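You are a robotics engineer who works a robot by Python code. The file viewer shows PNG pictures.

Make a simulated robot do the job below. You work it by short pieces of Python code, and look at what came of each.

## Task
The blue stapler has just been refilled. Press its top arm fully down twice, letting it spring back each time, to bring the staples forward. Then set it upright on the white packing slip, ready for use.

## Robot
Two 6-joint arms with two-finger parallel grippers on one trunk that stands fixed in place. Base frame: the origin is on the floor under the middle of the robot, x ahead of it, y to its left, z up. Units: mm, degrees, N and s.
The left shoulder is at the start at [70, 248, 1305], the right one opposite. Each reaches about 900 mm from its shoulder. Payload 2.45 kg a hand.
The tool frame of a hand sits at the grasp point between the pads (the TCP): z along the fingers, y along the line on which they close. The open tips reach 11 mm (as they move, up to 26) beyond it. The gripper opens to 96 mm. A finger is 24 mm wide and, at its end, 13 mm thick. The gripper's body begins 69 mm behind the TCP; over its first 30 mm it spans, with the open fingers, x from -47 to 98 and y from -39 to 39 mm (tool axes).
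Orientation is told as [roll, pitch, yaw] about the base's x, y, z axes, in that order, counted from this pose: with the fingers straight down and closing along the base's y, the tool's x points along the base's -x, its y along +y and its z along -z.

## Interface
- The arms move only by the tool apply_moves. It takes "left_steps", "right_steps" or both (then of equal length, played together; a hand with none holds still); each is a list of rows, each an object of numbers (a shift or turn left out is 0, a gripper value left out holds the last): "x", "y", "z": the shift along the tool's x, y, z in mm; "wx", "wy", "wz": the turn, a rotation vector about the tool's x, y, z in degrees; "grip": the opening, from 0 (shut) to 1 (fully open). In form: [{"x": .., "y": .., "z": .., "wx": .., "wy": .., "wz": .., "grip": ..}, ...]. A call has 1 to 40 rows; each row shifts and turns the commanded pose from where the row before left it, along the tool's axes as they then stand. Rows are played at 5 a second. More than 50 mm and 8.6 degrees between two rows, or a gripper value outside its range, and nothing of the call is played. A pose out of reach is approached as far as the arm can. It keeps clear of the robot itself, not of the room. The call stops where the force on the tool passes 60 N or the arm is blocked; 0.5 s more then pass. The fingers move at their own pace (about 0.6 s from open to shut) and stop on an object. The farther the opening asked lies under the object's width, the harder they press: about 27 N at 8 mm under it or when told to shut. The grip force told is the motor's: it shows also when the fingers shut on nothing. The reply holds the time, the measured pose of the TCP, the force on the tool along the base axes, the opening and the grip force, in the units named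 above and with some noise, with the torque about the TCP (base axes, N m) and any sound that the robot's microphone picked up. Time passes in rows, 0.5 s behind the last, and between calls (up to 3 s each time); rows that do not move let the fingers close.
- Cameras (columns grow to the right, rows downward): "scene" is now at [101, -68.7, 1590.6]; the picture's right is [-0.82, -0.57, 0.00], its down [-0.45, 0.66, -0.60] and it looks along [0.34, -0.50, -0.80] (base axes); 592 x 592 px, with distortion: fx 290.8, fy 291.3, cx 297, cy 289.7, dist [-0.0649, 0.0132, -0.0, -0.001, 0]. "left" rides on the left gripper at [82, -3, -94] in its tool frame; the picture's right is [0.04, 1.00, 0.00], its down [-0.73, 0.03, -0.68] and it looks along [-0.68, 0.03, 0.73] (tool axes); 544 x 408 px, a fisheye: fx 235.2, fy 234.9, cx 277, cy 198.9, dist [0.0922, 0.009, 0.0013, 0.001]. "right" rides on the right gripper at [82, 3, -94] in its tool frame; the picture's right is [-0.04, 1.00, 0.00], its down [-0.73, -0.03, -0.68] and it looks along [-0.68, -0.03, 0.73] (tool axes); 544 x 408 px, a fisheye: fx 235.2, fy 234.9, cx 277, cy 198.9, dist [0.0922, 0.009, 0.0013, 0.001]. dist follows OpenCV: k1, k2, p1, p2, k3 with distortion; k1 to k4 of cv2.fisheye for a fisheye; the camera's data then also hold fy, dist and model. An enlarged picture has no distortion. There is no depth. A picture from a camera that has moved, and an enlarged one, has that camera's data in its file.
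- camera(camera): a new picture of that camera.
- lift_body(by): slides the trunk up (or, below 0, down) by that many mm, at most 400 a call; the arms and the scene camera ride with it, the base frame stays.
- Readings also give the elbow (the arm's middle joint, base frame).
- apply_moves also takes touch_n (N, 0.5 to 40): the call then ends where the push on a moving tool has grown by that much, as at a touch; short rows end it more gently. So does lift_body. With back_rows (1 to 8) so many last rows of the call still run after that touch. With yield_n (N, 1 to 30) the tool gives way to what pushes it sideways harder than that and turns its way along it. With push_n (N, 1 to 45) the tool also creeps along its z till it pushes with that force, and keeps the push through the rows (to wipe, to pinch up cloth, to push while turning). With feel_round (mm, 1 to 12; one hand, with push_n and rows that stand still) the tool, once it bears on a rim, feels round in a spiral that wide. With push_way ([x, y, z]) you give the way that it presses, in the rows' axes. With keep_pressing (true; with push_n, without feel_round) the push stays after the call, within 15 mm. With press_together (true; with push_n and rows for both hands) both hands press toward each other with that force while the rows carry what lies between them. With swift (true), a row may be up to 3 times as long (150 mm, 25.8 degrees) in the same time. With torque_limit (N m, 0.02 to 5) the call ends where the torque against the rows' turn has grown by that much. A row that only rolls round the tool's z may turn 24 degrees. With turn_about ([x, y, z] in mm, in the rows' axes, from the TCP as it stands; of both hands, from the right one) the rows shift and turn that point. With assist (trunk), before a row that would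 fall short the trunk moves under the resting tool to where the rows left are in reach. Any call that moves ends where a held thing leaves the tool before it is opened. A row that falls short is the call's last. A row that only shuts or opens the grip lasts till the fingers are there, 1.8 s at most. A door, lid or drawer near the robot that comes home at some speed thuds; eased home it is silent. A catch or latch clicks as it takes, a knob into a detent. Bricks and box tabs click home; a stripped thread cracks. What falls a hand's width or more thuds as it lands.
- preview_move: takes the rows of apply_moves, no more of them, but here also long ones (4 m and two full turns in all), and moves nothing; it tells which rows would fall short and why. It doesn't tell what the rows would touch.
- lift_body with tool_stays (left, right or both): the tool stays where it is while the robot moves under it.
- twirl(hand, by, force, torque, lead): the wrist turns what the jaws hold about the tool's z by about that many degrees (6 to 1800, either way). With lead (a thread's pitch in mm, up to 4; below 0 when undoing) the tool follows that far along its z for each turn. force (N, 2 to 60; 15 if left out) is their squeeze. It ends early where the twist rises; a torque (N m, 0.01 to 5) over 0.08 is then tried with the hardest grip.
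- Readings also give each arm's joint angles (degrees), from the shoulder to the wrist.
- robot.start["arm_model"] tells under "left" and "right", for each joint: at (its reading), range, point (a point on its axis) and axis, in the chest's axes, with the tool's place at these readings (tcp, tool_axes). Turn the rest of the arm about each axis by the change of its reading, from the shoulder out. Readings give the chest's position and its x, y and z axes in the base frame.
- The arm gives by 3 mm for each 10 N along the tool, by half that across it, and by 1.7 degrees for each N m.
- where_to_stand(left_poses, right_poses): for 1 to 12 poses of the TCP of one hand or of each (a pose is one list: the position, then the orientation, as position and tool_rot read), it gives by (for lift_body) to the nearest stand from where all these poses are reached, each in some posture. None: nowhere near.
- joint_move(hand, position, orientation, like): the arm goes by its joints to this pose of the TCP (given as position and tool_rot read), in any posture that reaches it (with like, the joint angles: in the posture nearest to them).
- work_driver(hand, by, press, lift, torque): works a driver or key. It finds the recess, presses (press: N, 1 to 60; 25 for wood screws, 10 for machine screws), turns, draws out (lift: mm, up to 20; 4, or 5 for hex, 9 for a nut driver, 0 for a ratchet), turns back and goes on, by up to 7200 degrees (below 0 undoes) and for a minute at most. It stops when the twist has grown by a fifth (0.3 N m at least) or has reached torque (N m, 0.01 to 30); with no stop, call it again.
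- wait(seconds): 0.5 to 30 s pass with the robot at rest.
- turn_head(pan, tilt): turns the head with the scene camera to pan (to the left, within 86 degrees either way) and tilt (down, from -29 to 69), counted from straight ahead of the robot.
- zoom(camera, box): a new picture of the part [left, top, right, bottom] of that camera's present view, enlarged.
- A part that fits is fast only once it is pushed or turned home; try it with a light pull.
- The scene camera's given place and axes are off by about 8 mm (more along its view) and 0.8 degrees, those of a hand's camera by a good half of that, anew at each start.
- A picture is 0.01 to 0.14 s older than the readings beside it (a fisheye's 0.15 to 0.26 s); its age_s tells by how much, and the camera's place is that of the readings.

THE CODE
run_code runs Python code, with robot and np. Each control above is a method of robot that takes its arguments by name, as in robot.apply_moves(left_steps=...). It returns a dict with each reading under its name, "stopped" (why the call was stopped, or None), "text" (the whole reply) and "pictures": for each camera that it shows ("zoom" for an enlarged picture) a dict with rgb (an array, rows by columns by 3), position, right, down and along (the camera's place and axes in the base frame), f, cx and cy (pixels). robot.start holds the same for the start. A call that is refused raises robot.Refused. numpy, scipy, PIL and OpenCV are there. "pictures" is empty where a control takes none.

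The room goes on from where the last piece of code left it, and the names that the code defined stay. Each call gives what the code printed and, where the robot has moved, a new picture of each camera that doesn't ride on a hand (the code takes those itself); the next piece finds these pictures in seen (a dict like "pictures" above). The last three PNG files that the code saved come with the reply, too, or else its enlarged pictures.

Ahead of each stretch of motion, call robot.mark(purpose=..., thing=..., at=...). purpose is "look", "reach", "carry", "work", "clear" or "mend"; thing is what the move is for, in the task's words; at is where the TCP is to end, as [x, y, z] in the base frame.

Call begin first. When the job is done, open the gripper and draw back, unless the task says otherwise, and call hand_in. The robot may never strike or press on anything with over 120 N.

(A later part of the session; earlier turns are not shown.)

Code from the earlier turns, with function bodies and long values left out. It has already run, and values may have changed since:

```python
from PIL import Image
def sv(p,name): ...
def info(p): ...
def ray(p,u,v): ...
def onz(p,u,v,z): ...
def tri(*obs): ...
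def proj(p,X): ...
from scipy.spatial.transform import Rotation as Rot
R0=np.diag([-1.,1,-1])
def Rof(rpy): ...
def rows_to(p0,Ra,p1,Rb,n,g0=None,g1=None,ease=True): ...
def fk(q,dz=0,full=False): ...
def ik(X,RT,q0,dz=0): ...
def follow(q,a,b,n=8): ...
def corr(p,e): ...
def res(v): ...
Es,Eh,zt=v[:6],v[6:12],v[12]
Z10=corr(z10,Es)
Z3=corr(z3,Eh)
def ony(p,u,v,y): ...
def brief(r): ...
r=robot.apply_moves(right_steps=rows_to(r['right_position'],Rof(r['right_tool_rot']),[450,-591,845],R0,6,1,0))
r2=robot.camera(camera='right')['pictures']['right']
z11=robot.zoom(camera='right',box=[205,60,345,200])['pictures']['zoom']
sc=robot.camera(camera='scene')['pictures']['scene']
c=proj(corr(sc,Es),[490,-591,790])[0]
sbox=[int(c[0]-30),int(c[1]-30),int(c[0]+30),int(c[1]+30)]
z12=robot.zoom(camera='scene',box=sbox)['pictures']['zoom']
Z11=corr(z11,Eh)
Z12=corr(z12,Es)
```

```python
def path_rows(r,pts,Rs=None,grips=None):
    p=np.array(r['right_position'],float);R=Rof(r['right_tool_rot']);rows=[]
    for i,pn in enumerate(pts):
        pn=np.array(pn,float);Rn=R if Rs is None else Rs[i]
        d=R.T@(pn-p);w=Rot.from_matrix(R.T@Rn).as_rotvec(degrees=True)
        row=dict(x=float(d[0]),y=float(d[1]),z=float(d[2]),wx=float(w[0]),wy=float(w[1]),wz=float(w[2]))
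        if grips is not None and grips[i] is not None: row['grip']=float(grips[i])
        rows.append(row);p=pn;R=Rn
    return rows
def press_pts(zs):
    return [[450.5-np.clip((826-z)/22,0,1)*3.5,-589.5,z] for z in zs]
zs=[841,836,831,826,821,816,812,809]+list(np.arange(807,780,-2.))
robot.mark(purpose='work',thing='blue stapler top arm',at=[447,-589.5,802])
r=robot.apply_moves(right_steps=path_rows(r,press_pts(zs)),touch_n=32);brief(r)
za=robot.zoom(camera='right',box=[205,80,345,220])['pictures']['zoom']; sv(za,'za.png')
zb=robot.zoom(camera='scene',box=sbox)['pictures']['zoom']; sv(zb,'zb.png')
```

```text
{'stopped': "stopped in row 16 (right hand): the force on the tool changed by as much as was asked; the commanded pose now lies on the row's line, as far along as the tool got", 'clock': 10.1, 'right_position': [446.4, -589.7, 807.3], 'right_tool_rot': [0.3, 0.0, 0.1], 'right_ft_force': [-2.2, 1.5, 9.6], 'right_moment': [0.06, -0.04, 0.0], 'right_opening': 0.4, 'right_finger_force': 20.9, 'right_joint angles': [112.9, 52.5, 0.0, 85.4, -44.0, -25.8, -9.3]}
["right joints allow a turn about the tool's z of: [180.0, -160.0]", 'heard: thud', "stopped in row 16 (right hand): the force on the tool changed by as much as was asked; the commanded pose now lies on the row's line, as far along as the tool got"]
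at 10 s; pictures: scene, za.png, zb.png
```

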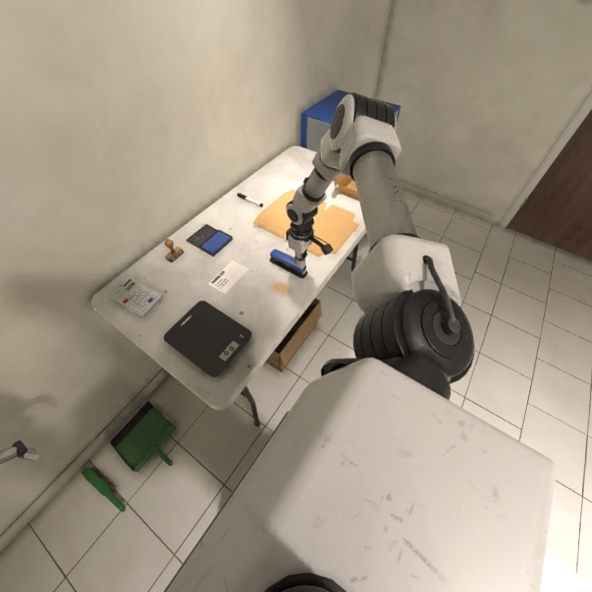

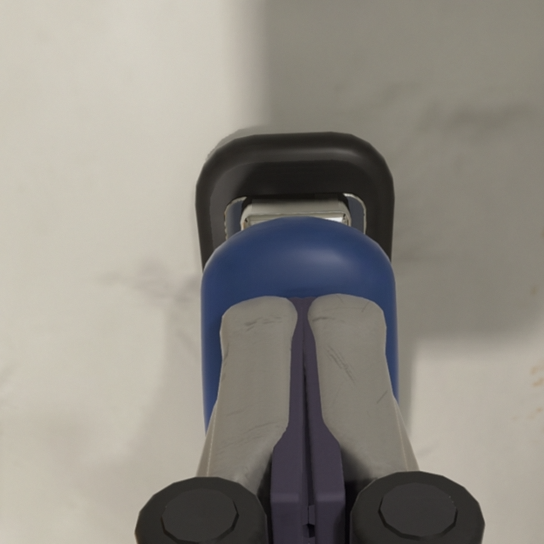

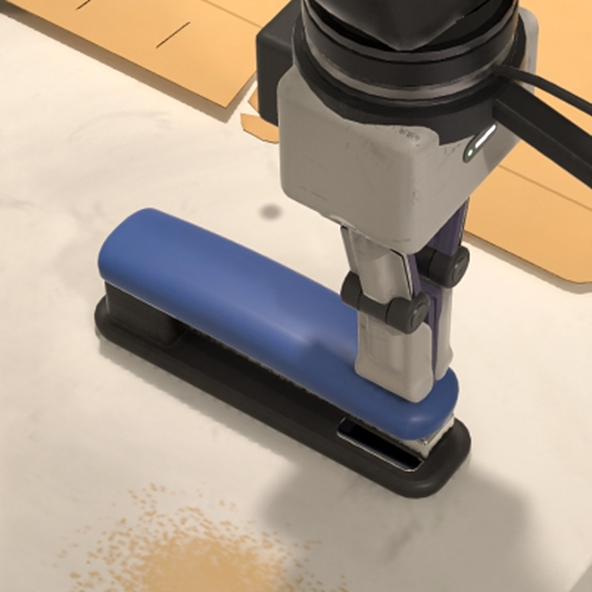

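```python
ZA=corr(za,Eh);ZB=corr(zb,Es)
print('mag low +y',tri((ZB,425,458),(ZA,347,203)))
print('anvil',tri((ZB,412,472),(ZA,361,198)))
c=proj(corr(robot.camera(camera='scene')['pictures']['scene'],Es),[445,-585,765])[0]
nbox=[int(c[0]-13),int(c[1]-13),int(c[0]+13),int(c[1]+13)]
zc=robot.zoom(camera='scene',box=nbox)['pictures']['zoom']; sv(zc,'zc.png')
zd=robot.zoom(camera='right',box=[250,105,312,167])['pictures']['zoom']; sv(zd,'zd.png')
```

```text
mag low +y (array([ 431.9, -579.4,  757.1]), [1.0, 1.0])
anvil (array([ 434.8, -576.3,  750.2]), [0.6, 0.6])
at 10 s; pictures: zc.png, zd.png
```

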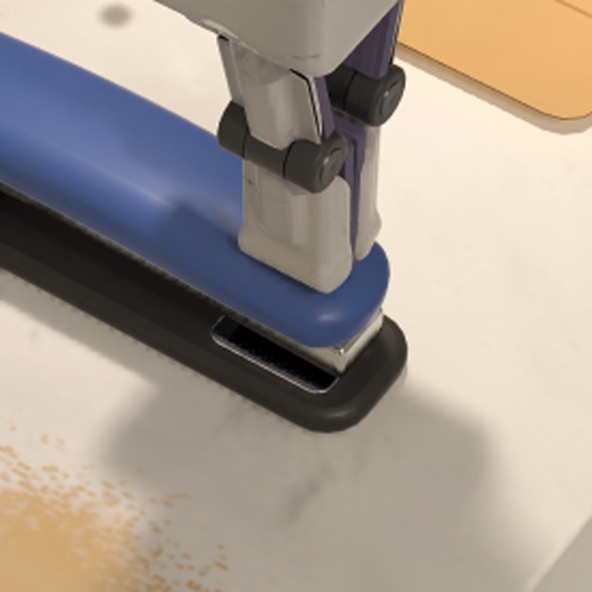

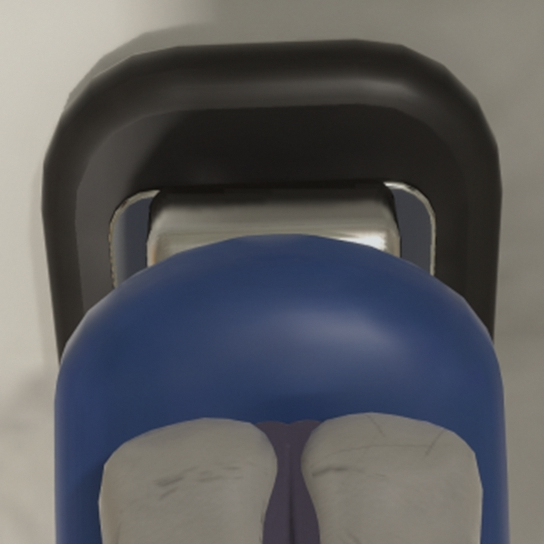

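```python
robot.mark(purpose='work',thing='blue stapler top arm',at=[446.5,-589.5,802])
r=robot.apply_moves(right_steps=[{}]*4,push_n=38,keep_pressing=True);brief(r)
ze=robot.zoom(camera='scene',box=nbox)['pictures']['zoom']; sv(ze,'ze.png')
zf=robot.zoom(camera='right',box=[250,105,312,167])['pictures']['zoom']; sv(zf,'zf.png')
```

```text
{'stopped': None, 'clock': 11.1, 'right_position': [446.9, -589.8, 807.2], 'right_tool_rot': [-0.2, -0.8, 0.1], 'right_ft_force': [-8.3, -2.5, 38.6], 'right_moment': [-0.06, -0.25, -0.08], 'right_opening': 0.4, 'right_finger_force': 20.9, 'right_joint angles': [112.0, 52.0, 0.0, 85.0, -43.3, -24.6, -9.5]}
["right joints allow a turn about the tool's z of: [180.0, -160.0]"]
at 11 s; pictures: scene, ze.png, zf.png
```

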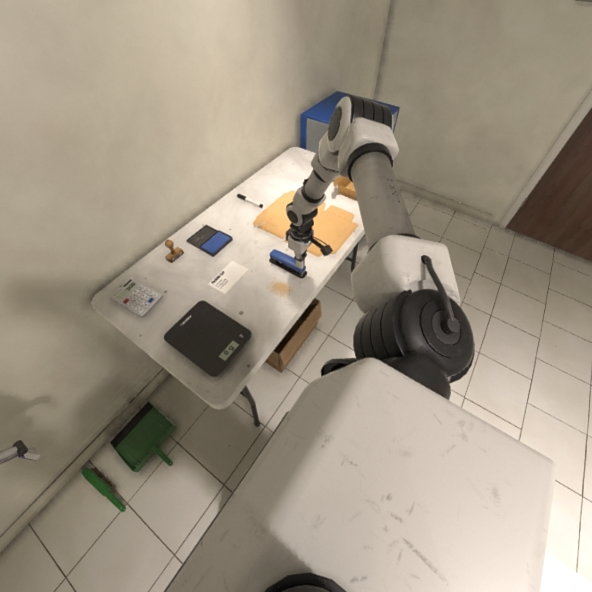

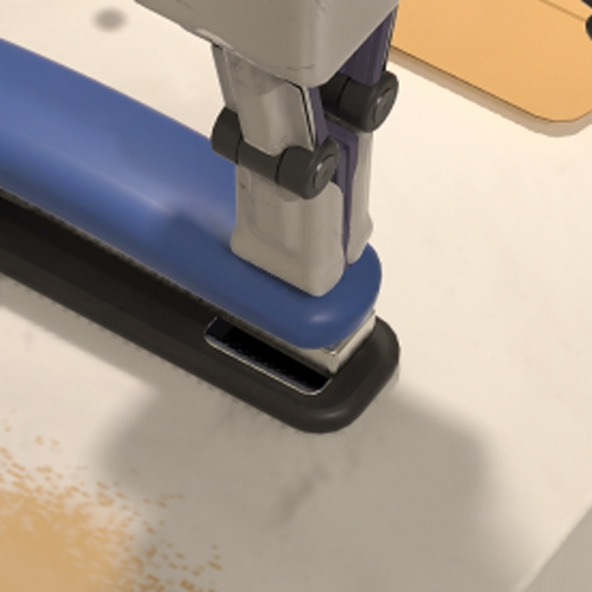

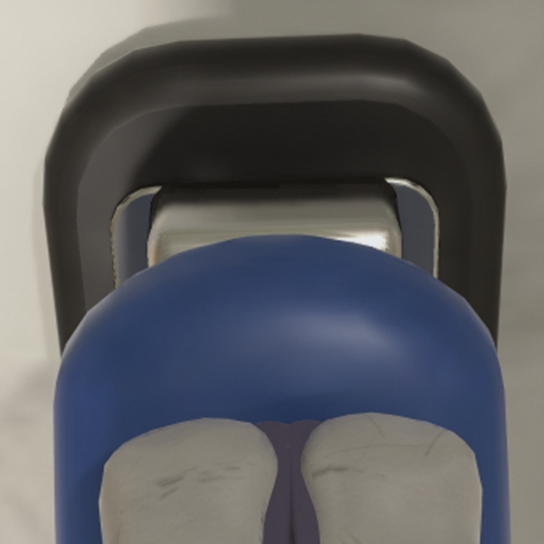

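```python
ZE=corr(ze,Es);ZF=corr(zf,Eh)
print('anvil corner',tri((ZE,318,393),(ZF,428,190)))
print('mag low corner',tri((ZE,333,375),(ZF,390,190)))
print('mag sides',onz(ZF,148,245,757),onz(ZF,402,245,757))
print('mag low edge',ony(ZE,333,375,-580),ony(ZE,300,358,-580),'anvil edge',ony(ZE,300,388,-576.3),ony(ZE,215,345,-576.3))
im=Image.fromarray(ze['rgb'].astype(np.uint8)).crop((190,280,410,440)).resize((1100,800),Image.BICUBIC)
Image.fromarray((255*(np.asarray(im)/255.)**0.55).astype(np.uint8)).save('crop.png')
```

```text
anvil corner (array([ 434.8, -577.2,  750.4]), [1.0, 1.0])
mag low corner (array([ 432.6, -580.4,  755.1]), [0.8, 0.8])
mag sides [ 436.26315251 -599.43318321  757.        ] [ 437.18943108 -579.6088155   757.        ]
mag low edge [ 431.6 -580.   755.3] [ 440.9 -580.   755.3] anvil edge [ 438.4 -576.3  749.6] [ 462.9 -576.3  749.2]
at 11 s; pictures: crop.png
```

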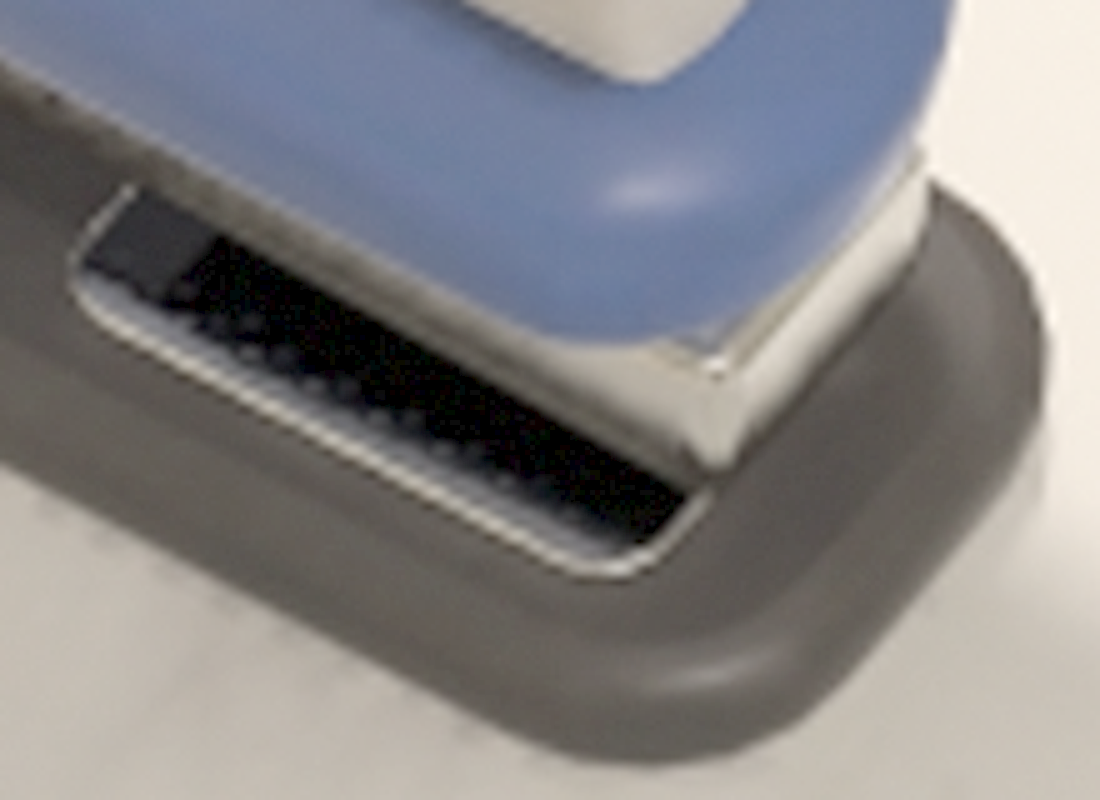

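```python
robot.mark(purpose='work',thing='blue stapler top arm',at=[449,-589.5,834])
r=robot.apply_moves(right_steps=[{'z':-8},{'z':-11,'x':-1},{'z':-11,'x':-1.5},{'z':-8,'x':-.5}]);brief(r)
zg=robot.zoom(camera='scene',box=sbox)['pictures']['zoom']; sv(zg,'zg.png')
zh=robot.zoom(camera='right',box=[205,70,345,210])['pictures']['zoom']; sv(zh,'zh.png')
```

```text
{'stopped': None, 'clock': 12.5, 'right_position': [449.4, -589.1, 831.9], 'right_tool_rot': [0.2, -0.1, 0.0], 'right_ft_force': [1.1, 0.4, -0.1], 'right_moment': [0.0, 0.0, -0.02], 'right_opening': 0.4, 'right_finger_force': 19.7, 'right_joint angles': [118.3, 54.6, 0.0, 87.9, -51.2, -29.4, -3.8]}
["right joints allow a turn about the tool's z of: [170.0, -160.0]"]
at 12 s; pictures: scene, zg.png, zh.png
```

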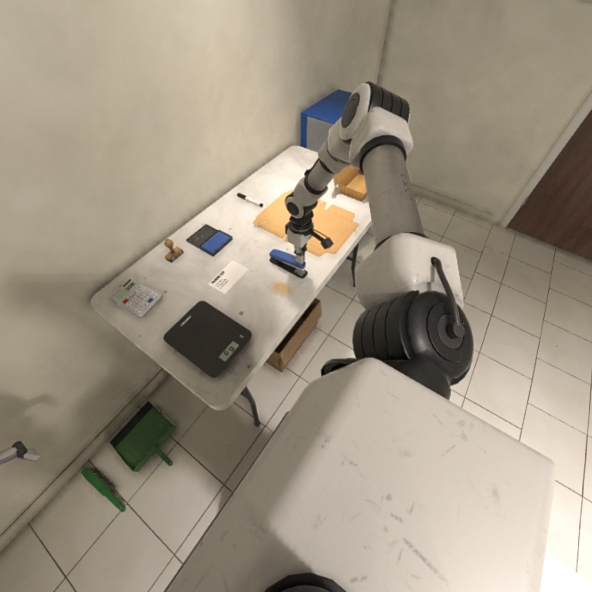

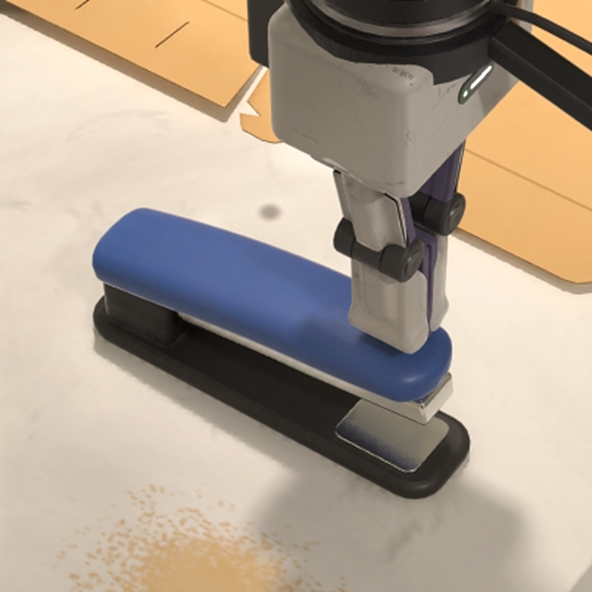

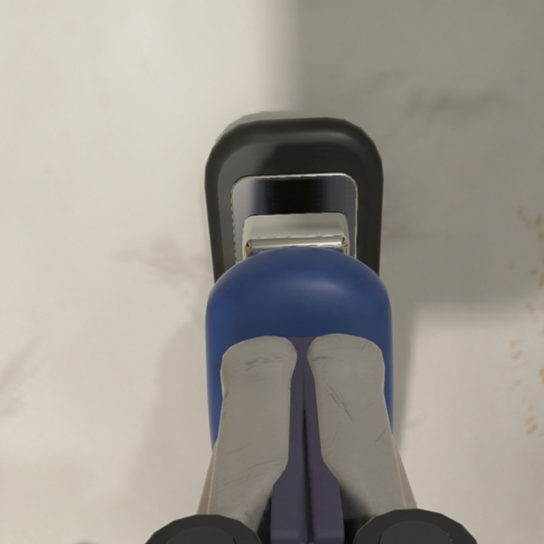

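```python
robot.mark(purpose='work',thing='blue stapler top arm',at=[447,-589.5,807])
zs=[827,821,815,810,806,802,799,796]
pts=[[449.5-np.clip((826-z)/19,0,1)*2.5,-589.5,z] for z in zs]
r=robot.apply_moves(right_steps=path_rows(r,pts));brief(r)
zi=robot.zoom(camera='scene',box=nbox)['pictures']['zoom']; sv(zi,'zi.png')
zj=robot.zoom(camera='right',box=[250,105,312,167])['pictures']['zoom']; sv(zj,'zj.png')
```

```text
{'stopped': None, 'clock': 14.3, 'right_position': [446.2, -590.8, 807.7], 'right_tool_rot': [0.0, -0.5, -0.1], 'right_ft_force': [-9.0, -1.7, 31.0], 'right_moment': [-0.05, -0.13, -0.05], 'right_opening': 0.4, 'right_finger_force': 21.3, 'right_joint angles': [111.9, 52.0, 0.0, 84.8, -42.9, -25.0, -9.9]}
["right joints allow a turn about the tool's z of: [180.0, -160.0]", 'heard: thud']
at 14 s; pictures: scene, zi.png, zj.png
```

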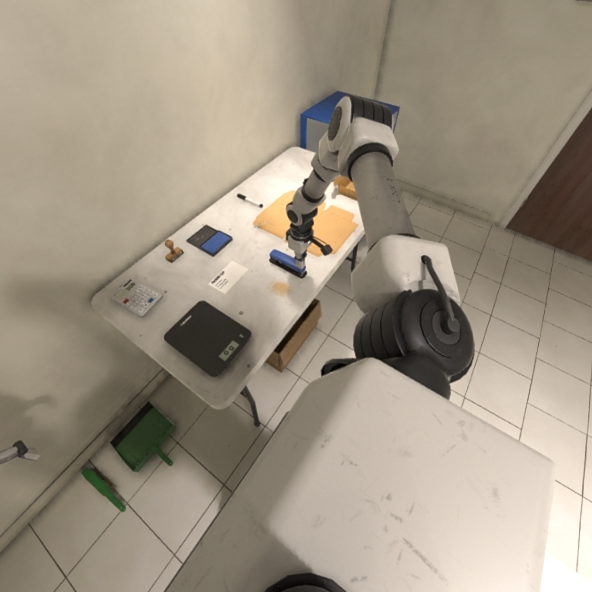

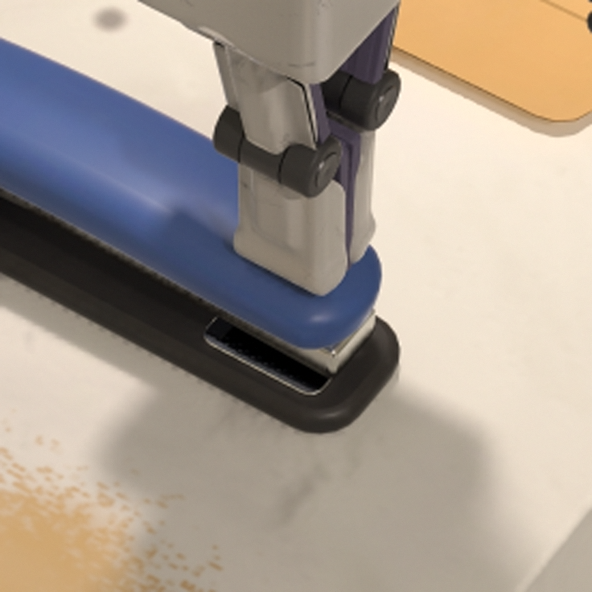

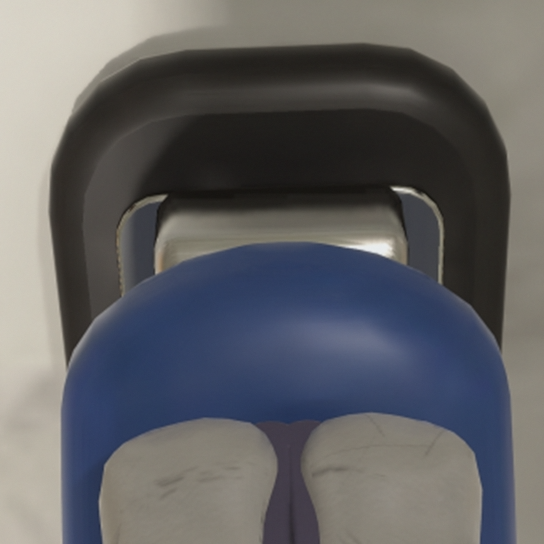

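```python
robot.mark(purpose='reach',thing='blue stapler',at=[501,-590,786])
cmd={'right_position':[447,-589.5,796],'right_tool_rot':[0,0,0]}
pts=[[447,-589.5,805],[448,-589.5,817],[450,-589.5,829],[455,-589.6,838],[468,-589.7,842],[484,-589.9,842],[496,-590,840],[501,-590,836]]
r=robot.apply_moves(right_steps=path_rows(cmd,pts,grips=[None,None,None,None,.3,.55,.72,.72]));brief(r)
zk=robot.zoom(camera='scene',box=sbox)['pictures']['zoom']; sv(zk,'zk.png')
r3=robot.camera(camera='right')['pictures']['right']; sv(r3,'r3.png')
```

```text
{'stopped': None, 'clock': 16.3, 'right_position': [502.7, -590.3, 836.0], 'right_tool_rot': [0.5, 0.1, 0.0], 'right_ft_force': [0.6, -0.8, 0.0], 'right_moment': [0.0, 0.0, -0.03], 'right_opening': 68.7, 'right_finger_force': 0.0, 'right_joint angles': [112.0, 46.1, 0.0, 77.2, -29.8, -32.1, -18.1]}
["right joints allow a turn about the tool's z of: [190.0, -150.0]"]
at 16 s; pictures: scene, zk.png, r3.png
```

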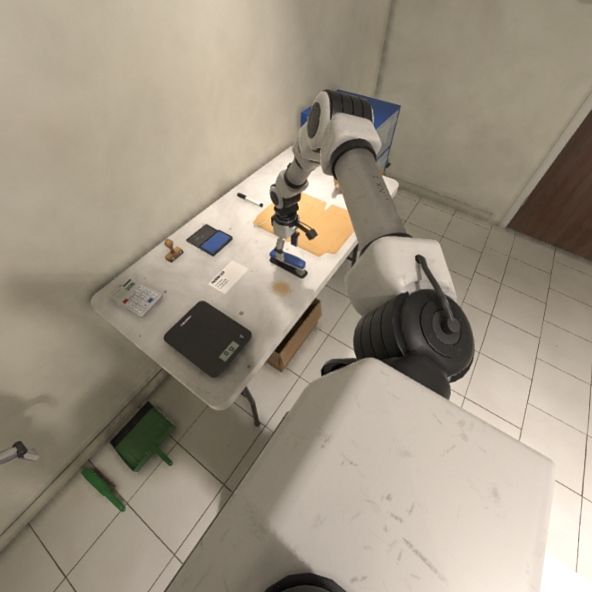

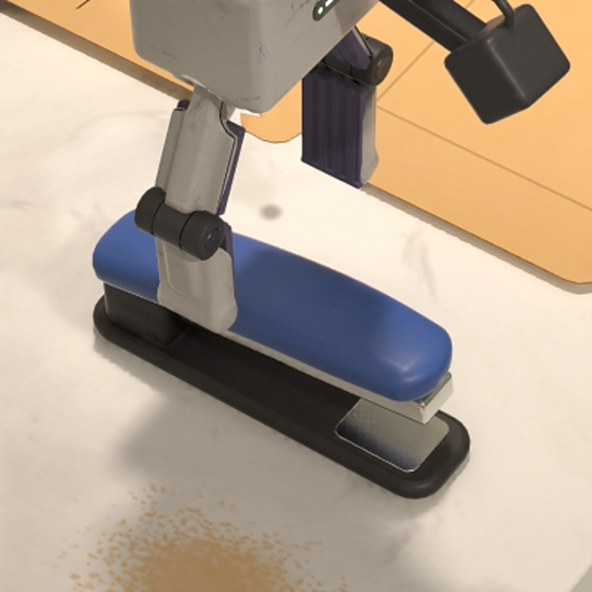

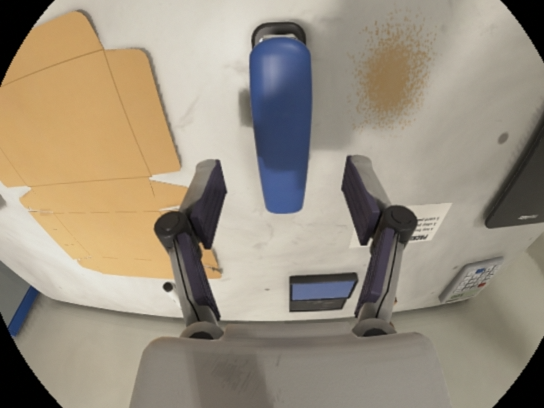

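```python
R3=corr(r3,Eh)
a=onz(R3,284,213,782);b=onz(R3,280,37,790);print(a,b,np.degrees(np.arctan2(a[1]-b[1],a[0]-b[0])), onz(R3,279,22,741))
print('slip',onz(R3,451,203,zt),onz(R3,350,248,zt),onz(R3,431,240,zt))
cmd={'right_position':[501,-590,836],'right_tool_rot':[0,0,0]}
pts=[[500.5,-590,824],[500,-590,807],[500,-590,793],[500,-590,785],[500,-590,785],[500,-590,785]]
r=robot.apply_moves(right_steps=path_rows(cmd,pts,grips=[None,None,None,.6,.2,.2]));brief(r)
zl=robot.zoom(camera='scene',box=sbox)['pictures']['zoom']; sv(zl,'zl.png')
r4=robot.camera(camera='right')['pictures']['right']; sv(r4,'r4.png')
rg=r
```

```text
[ 571.43077921 -591.84754669  782.        ] [ 431.95114446 -589.93365381  790.        ] -0.7861441772243991 [ 425.32654246 -589.541998    741.        ]
slip [ 611.2541871  -377.03894303  739.83519493] [ 690.95114455 -501.2027878   739.83519493] [ 687.6438787  -373.13365418  739.83519493]
{'stopped': None, 'clock': 18.6, 'right_position': [499.2, -591.4, 783.5], 'right_tool_rot': [0.2, 0.4, 0.1], 'right_ft_force': [-1.3, -1.1, 0.2], 'right_moment': [-0.09, 0.1, 0.05], 'right_opening': 34.5, 'right_finger_force': 26.7, 'right_joint angles': [102.2, 42.8, 0.0, 71.9, -17.8, -28.3, -26.5]}
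["right joints allow a turn about the tool's z of: [200.0, -140.0]"]
at 19 s; pictures: scene, zl.png, r4.png
```

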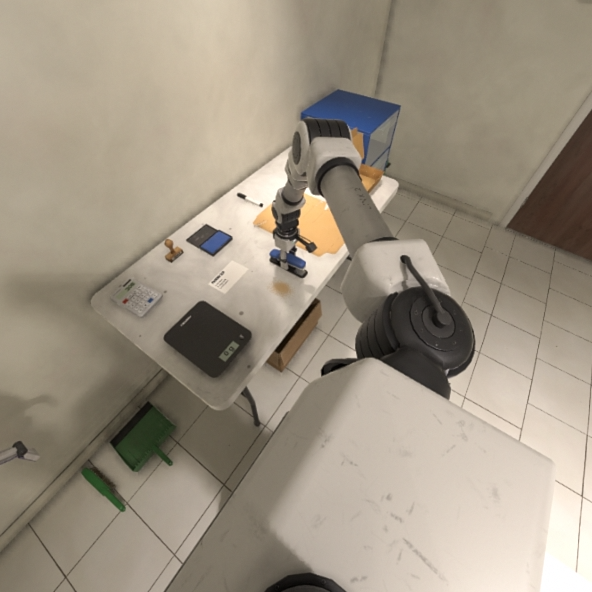

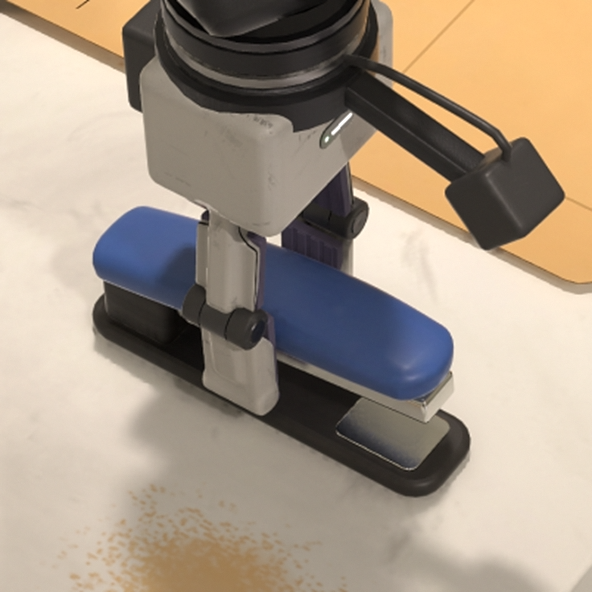

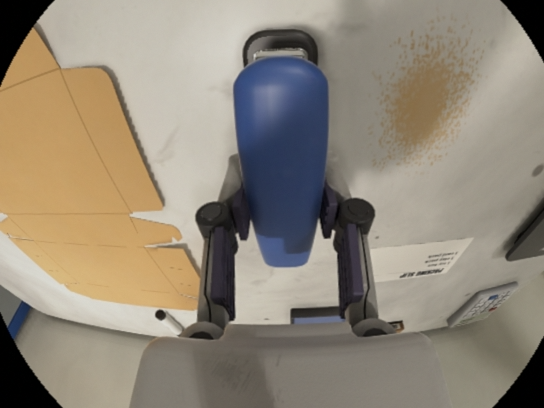

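```python
cmd={'right_position':[500,-590,785],'right_tool_rot':[0,0,0]}
A=np.array([500,-590.]);B=np.array([647.5,-440.5]);yaw=-88.0
pts=[[500,-590,792],[501,-589,806]];Rs=[R0,R0]
n=14
w=np.array([.35,.75]+[1]*(n-4)+[.7,.3]);s=np.cumsum(w)/w.sum()
zz=[820,829,833,835,835,835,835,834,832,829,824,817,809,802]
for si,z in zip(s,zz):
    pts.append([*(A+(B-A)*si),z]);Rs.append(Rof([0,0,yaw*si]))
rows=path_rows(cmd,pts,Rs)
pv=robot.preview_move(right_steps=rows+[{'z':22}]);print(pv['text'])
if 'fall short' not in pv['text']:
    robot.mark(purpose='carry',thing='blue stapler onto the white packing slip',at=[647.5,-440.5,784])
    r=robot.apply_moves(right_steps=rows);brief(r)
    sc=robot.camera(camera='scene')['pictures']['scene'];c=proj(corr(sc,Es),[647,-440,775])[0]
    pbox=[int(c[0]-33),int(c[1]-33),int(c[0]+33),int(c[1]+33)]
    zm=robot.zoom(camera='scene',box=pbox)['pictures']['zoom']; sv(zm,'zm.png')
    r5=robot.camera(camera='right')['pictures']['right']; sv(r5,'r5.png')
```

```text
every row is in reach
{'stopped': None, 'clock': 22.8, 'right_position': [646.8, -440.7, 801.8], 'right_tool_rot': [0.0, 0.1, -88.0], 'right_ft_force': [-0.3, 0.7, -1.5], 'right_moment': [0.01, -0.02, 0.02], 'right_opening': 34.5, 'right_finger_force': 27.3, 'right_joint angles': [95.1, 19.2, 0.0, 53.9, -2.3, -40.9, 70.6]}
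["right joints allow a turn about the tool's z of: [100.0, -240.0]"]
at 23 s; pictures: scene, zm.png, r5.png
```

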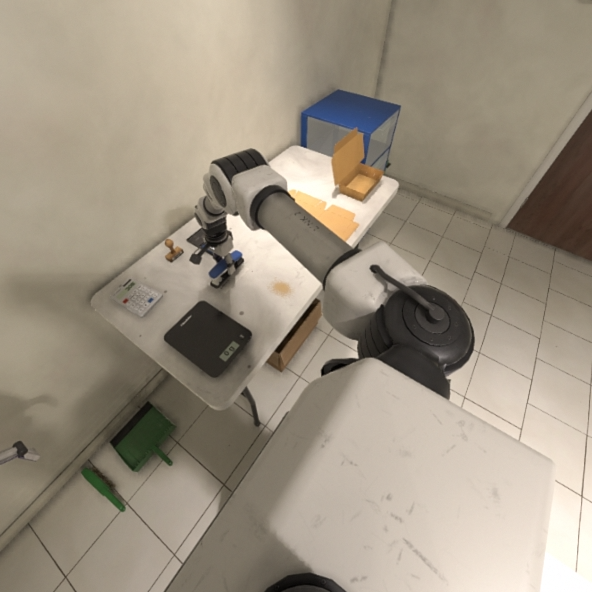

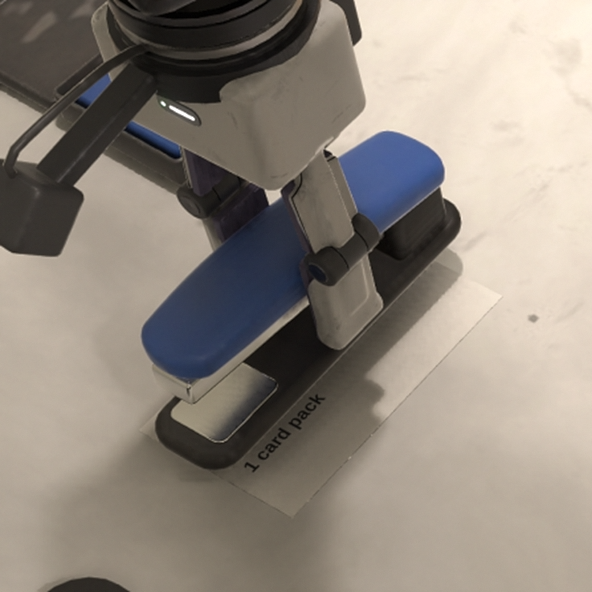

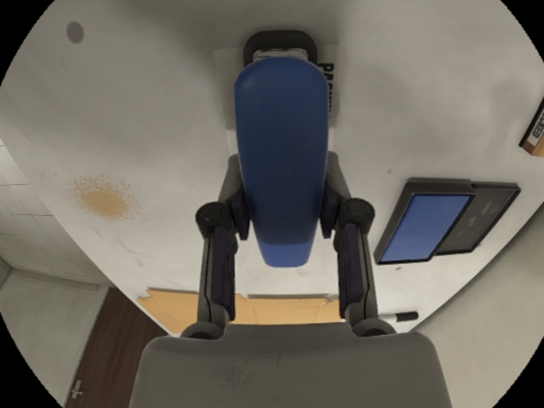

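```python
cmd={'right_position':[647.5,-440.5,802],'right_tool_rot':[0,0,yaw]}
pts=[[646.8,-440.5,797],[646.2,-440.5,792],[646,-440.5,788.5],[646,-440.5,786],[646,-440.5,784.5],[646,-440.5,783.3],[646,-440.5,782.3]]
r=robot.apply_moves(right_steps=path_rows(cmd,pts),touch_n=3);brief(r)
zn=robot.zoom(camera='scene',box=pbox)['pictures']['zoom']; sv(zn,'zn.png')
r6=robot.camera(camera='right')['pictures']['right']; sv(r6,'r6.png')
```

```text
{'stopped': "stopped in row 7 (right hand): the force on the tool changed by as much as was asked; the commanded pose now lies on the row's line, as far along as the tool got", 'clock': 25.0, 'right_position': [646.2, -439.8, 785.3], 'right_tool_rot': [-0.2, 0.5, -88.0], 'right_ft_force': [-1.5, -0.2, -0.4], 'right_moment': [0.14, 0.06, 0.06], 'right_opening': 34.5, 'right_finger_force': 27.0, 'right_joint angles': [92.4, 19.0, 0.0, 51.5, -0.7, -40.8, 69.6]}
["right joints allow a turn about the tool's z of: [100.0, -240.0]", "stopped in row 7 (right hand): the force on the tool changed by as much as was asked; the commanded pose now lies on the row's line, as far along as the tool got"]
at 25 s; pictures: scene, zn.png, r6.png
```

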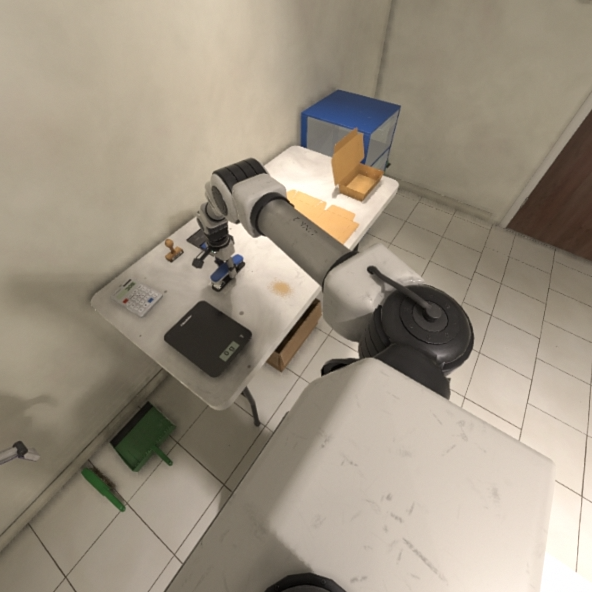

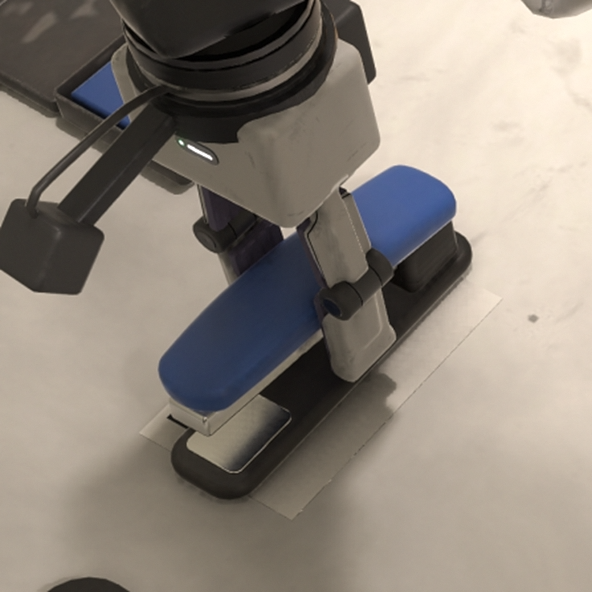

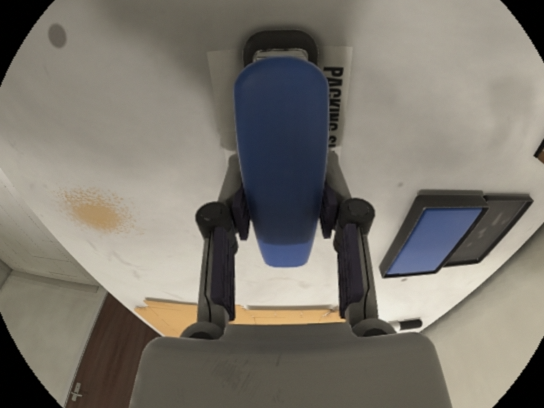

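```python
robot.mark(purpose='clear',thing='blue stapler',at=[636,-455,935])
x0,y0,z0=r['right_position']
rows=[{'grip':.75}]+path_rows(r,[[x0,y0,z0+10],[x0,y0,z0+35],[x0,y0,z0+70],[642,-446,892],[638,-452,922],[636,-455,935]],grips=[.9,1,1,1,1,1])
r=robot.apply_moves(right_steps=rows);brief(r)
zo=robot.zoom(camera='scene',box=pbox)['pictures']['zoom']; sv(zo,'zo.png')
r7=robot.camera(camera='right')['pictures']['right']; sv(r7,'r7.png')
zp=robot.zoom(camera='scene',box=[90,130,390,430])['pictures']['zoom']; sv(zp,'zp.png')
```

```text
{'stopped': None, 'clock': 27.4, 'right_position': [635.8, -456.5, 934.0], 'right_tool_rot': [-0.2, 0.4, -87.9], 'right_ft_force': [0.3, 0.3, -0.2], 'right_moment': [0.0, 0.03, 0.03], 'right_opening': 96.1, 'right_finger_force': 0.2, 'right_joint angles': [114.7, 23.5, 0.0, 68.5, -13.2, -45.2, 75.7]}
["right joints allow a turn about the tool's z of: [90.0, -240.0]"]
at 27 s; pictures: scene, zo.png, r7.png, zp.png
```

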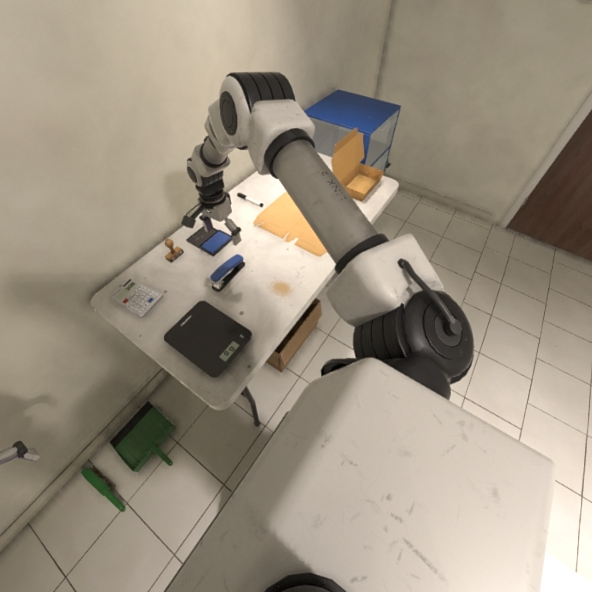

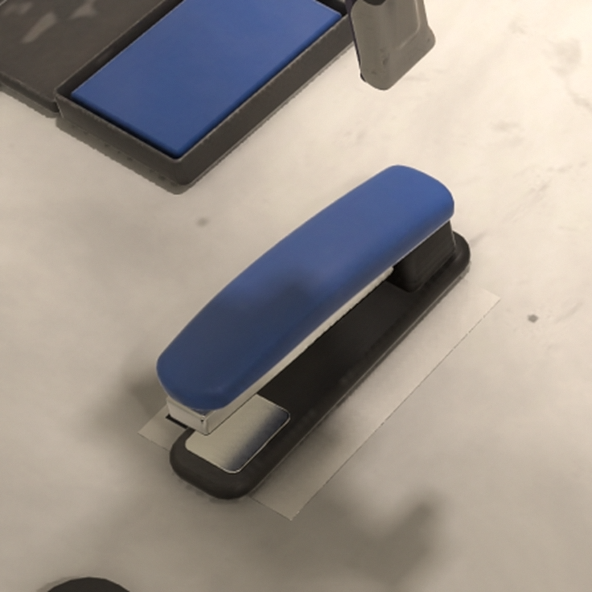

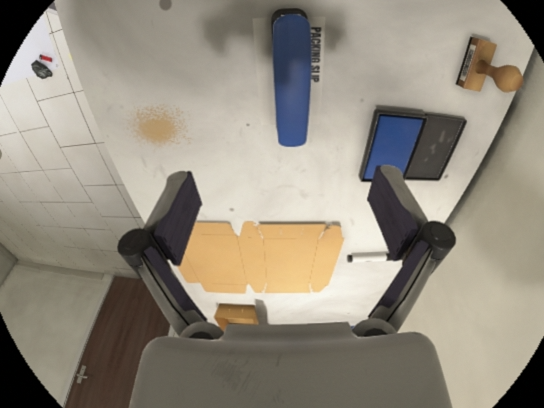

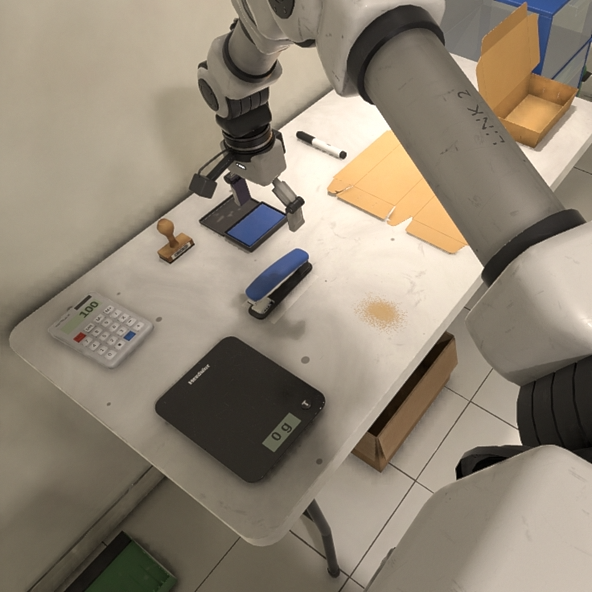

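Request:
hand_in()

```text
Handed in.
```

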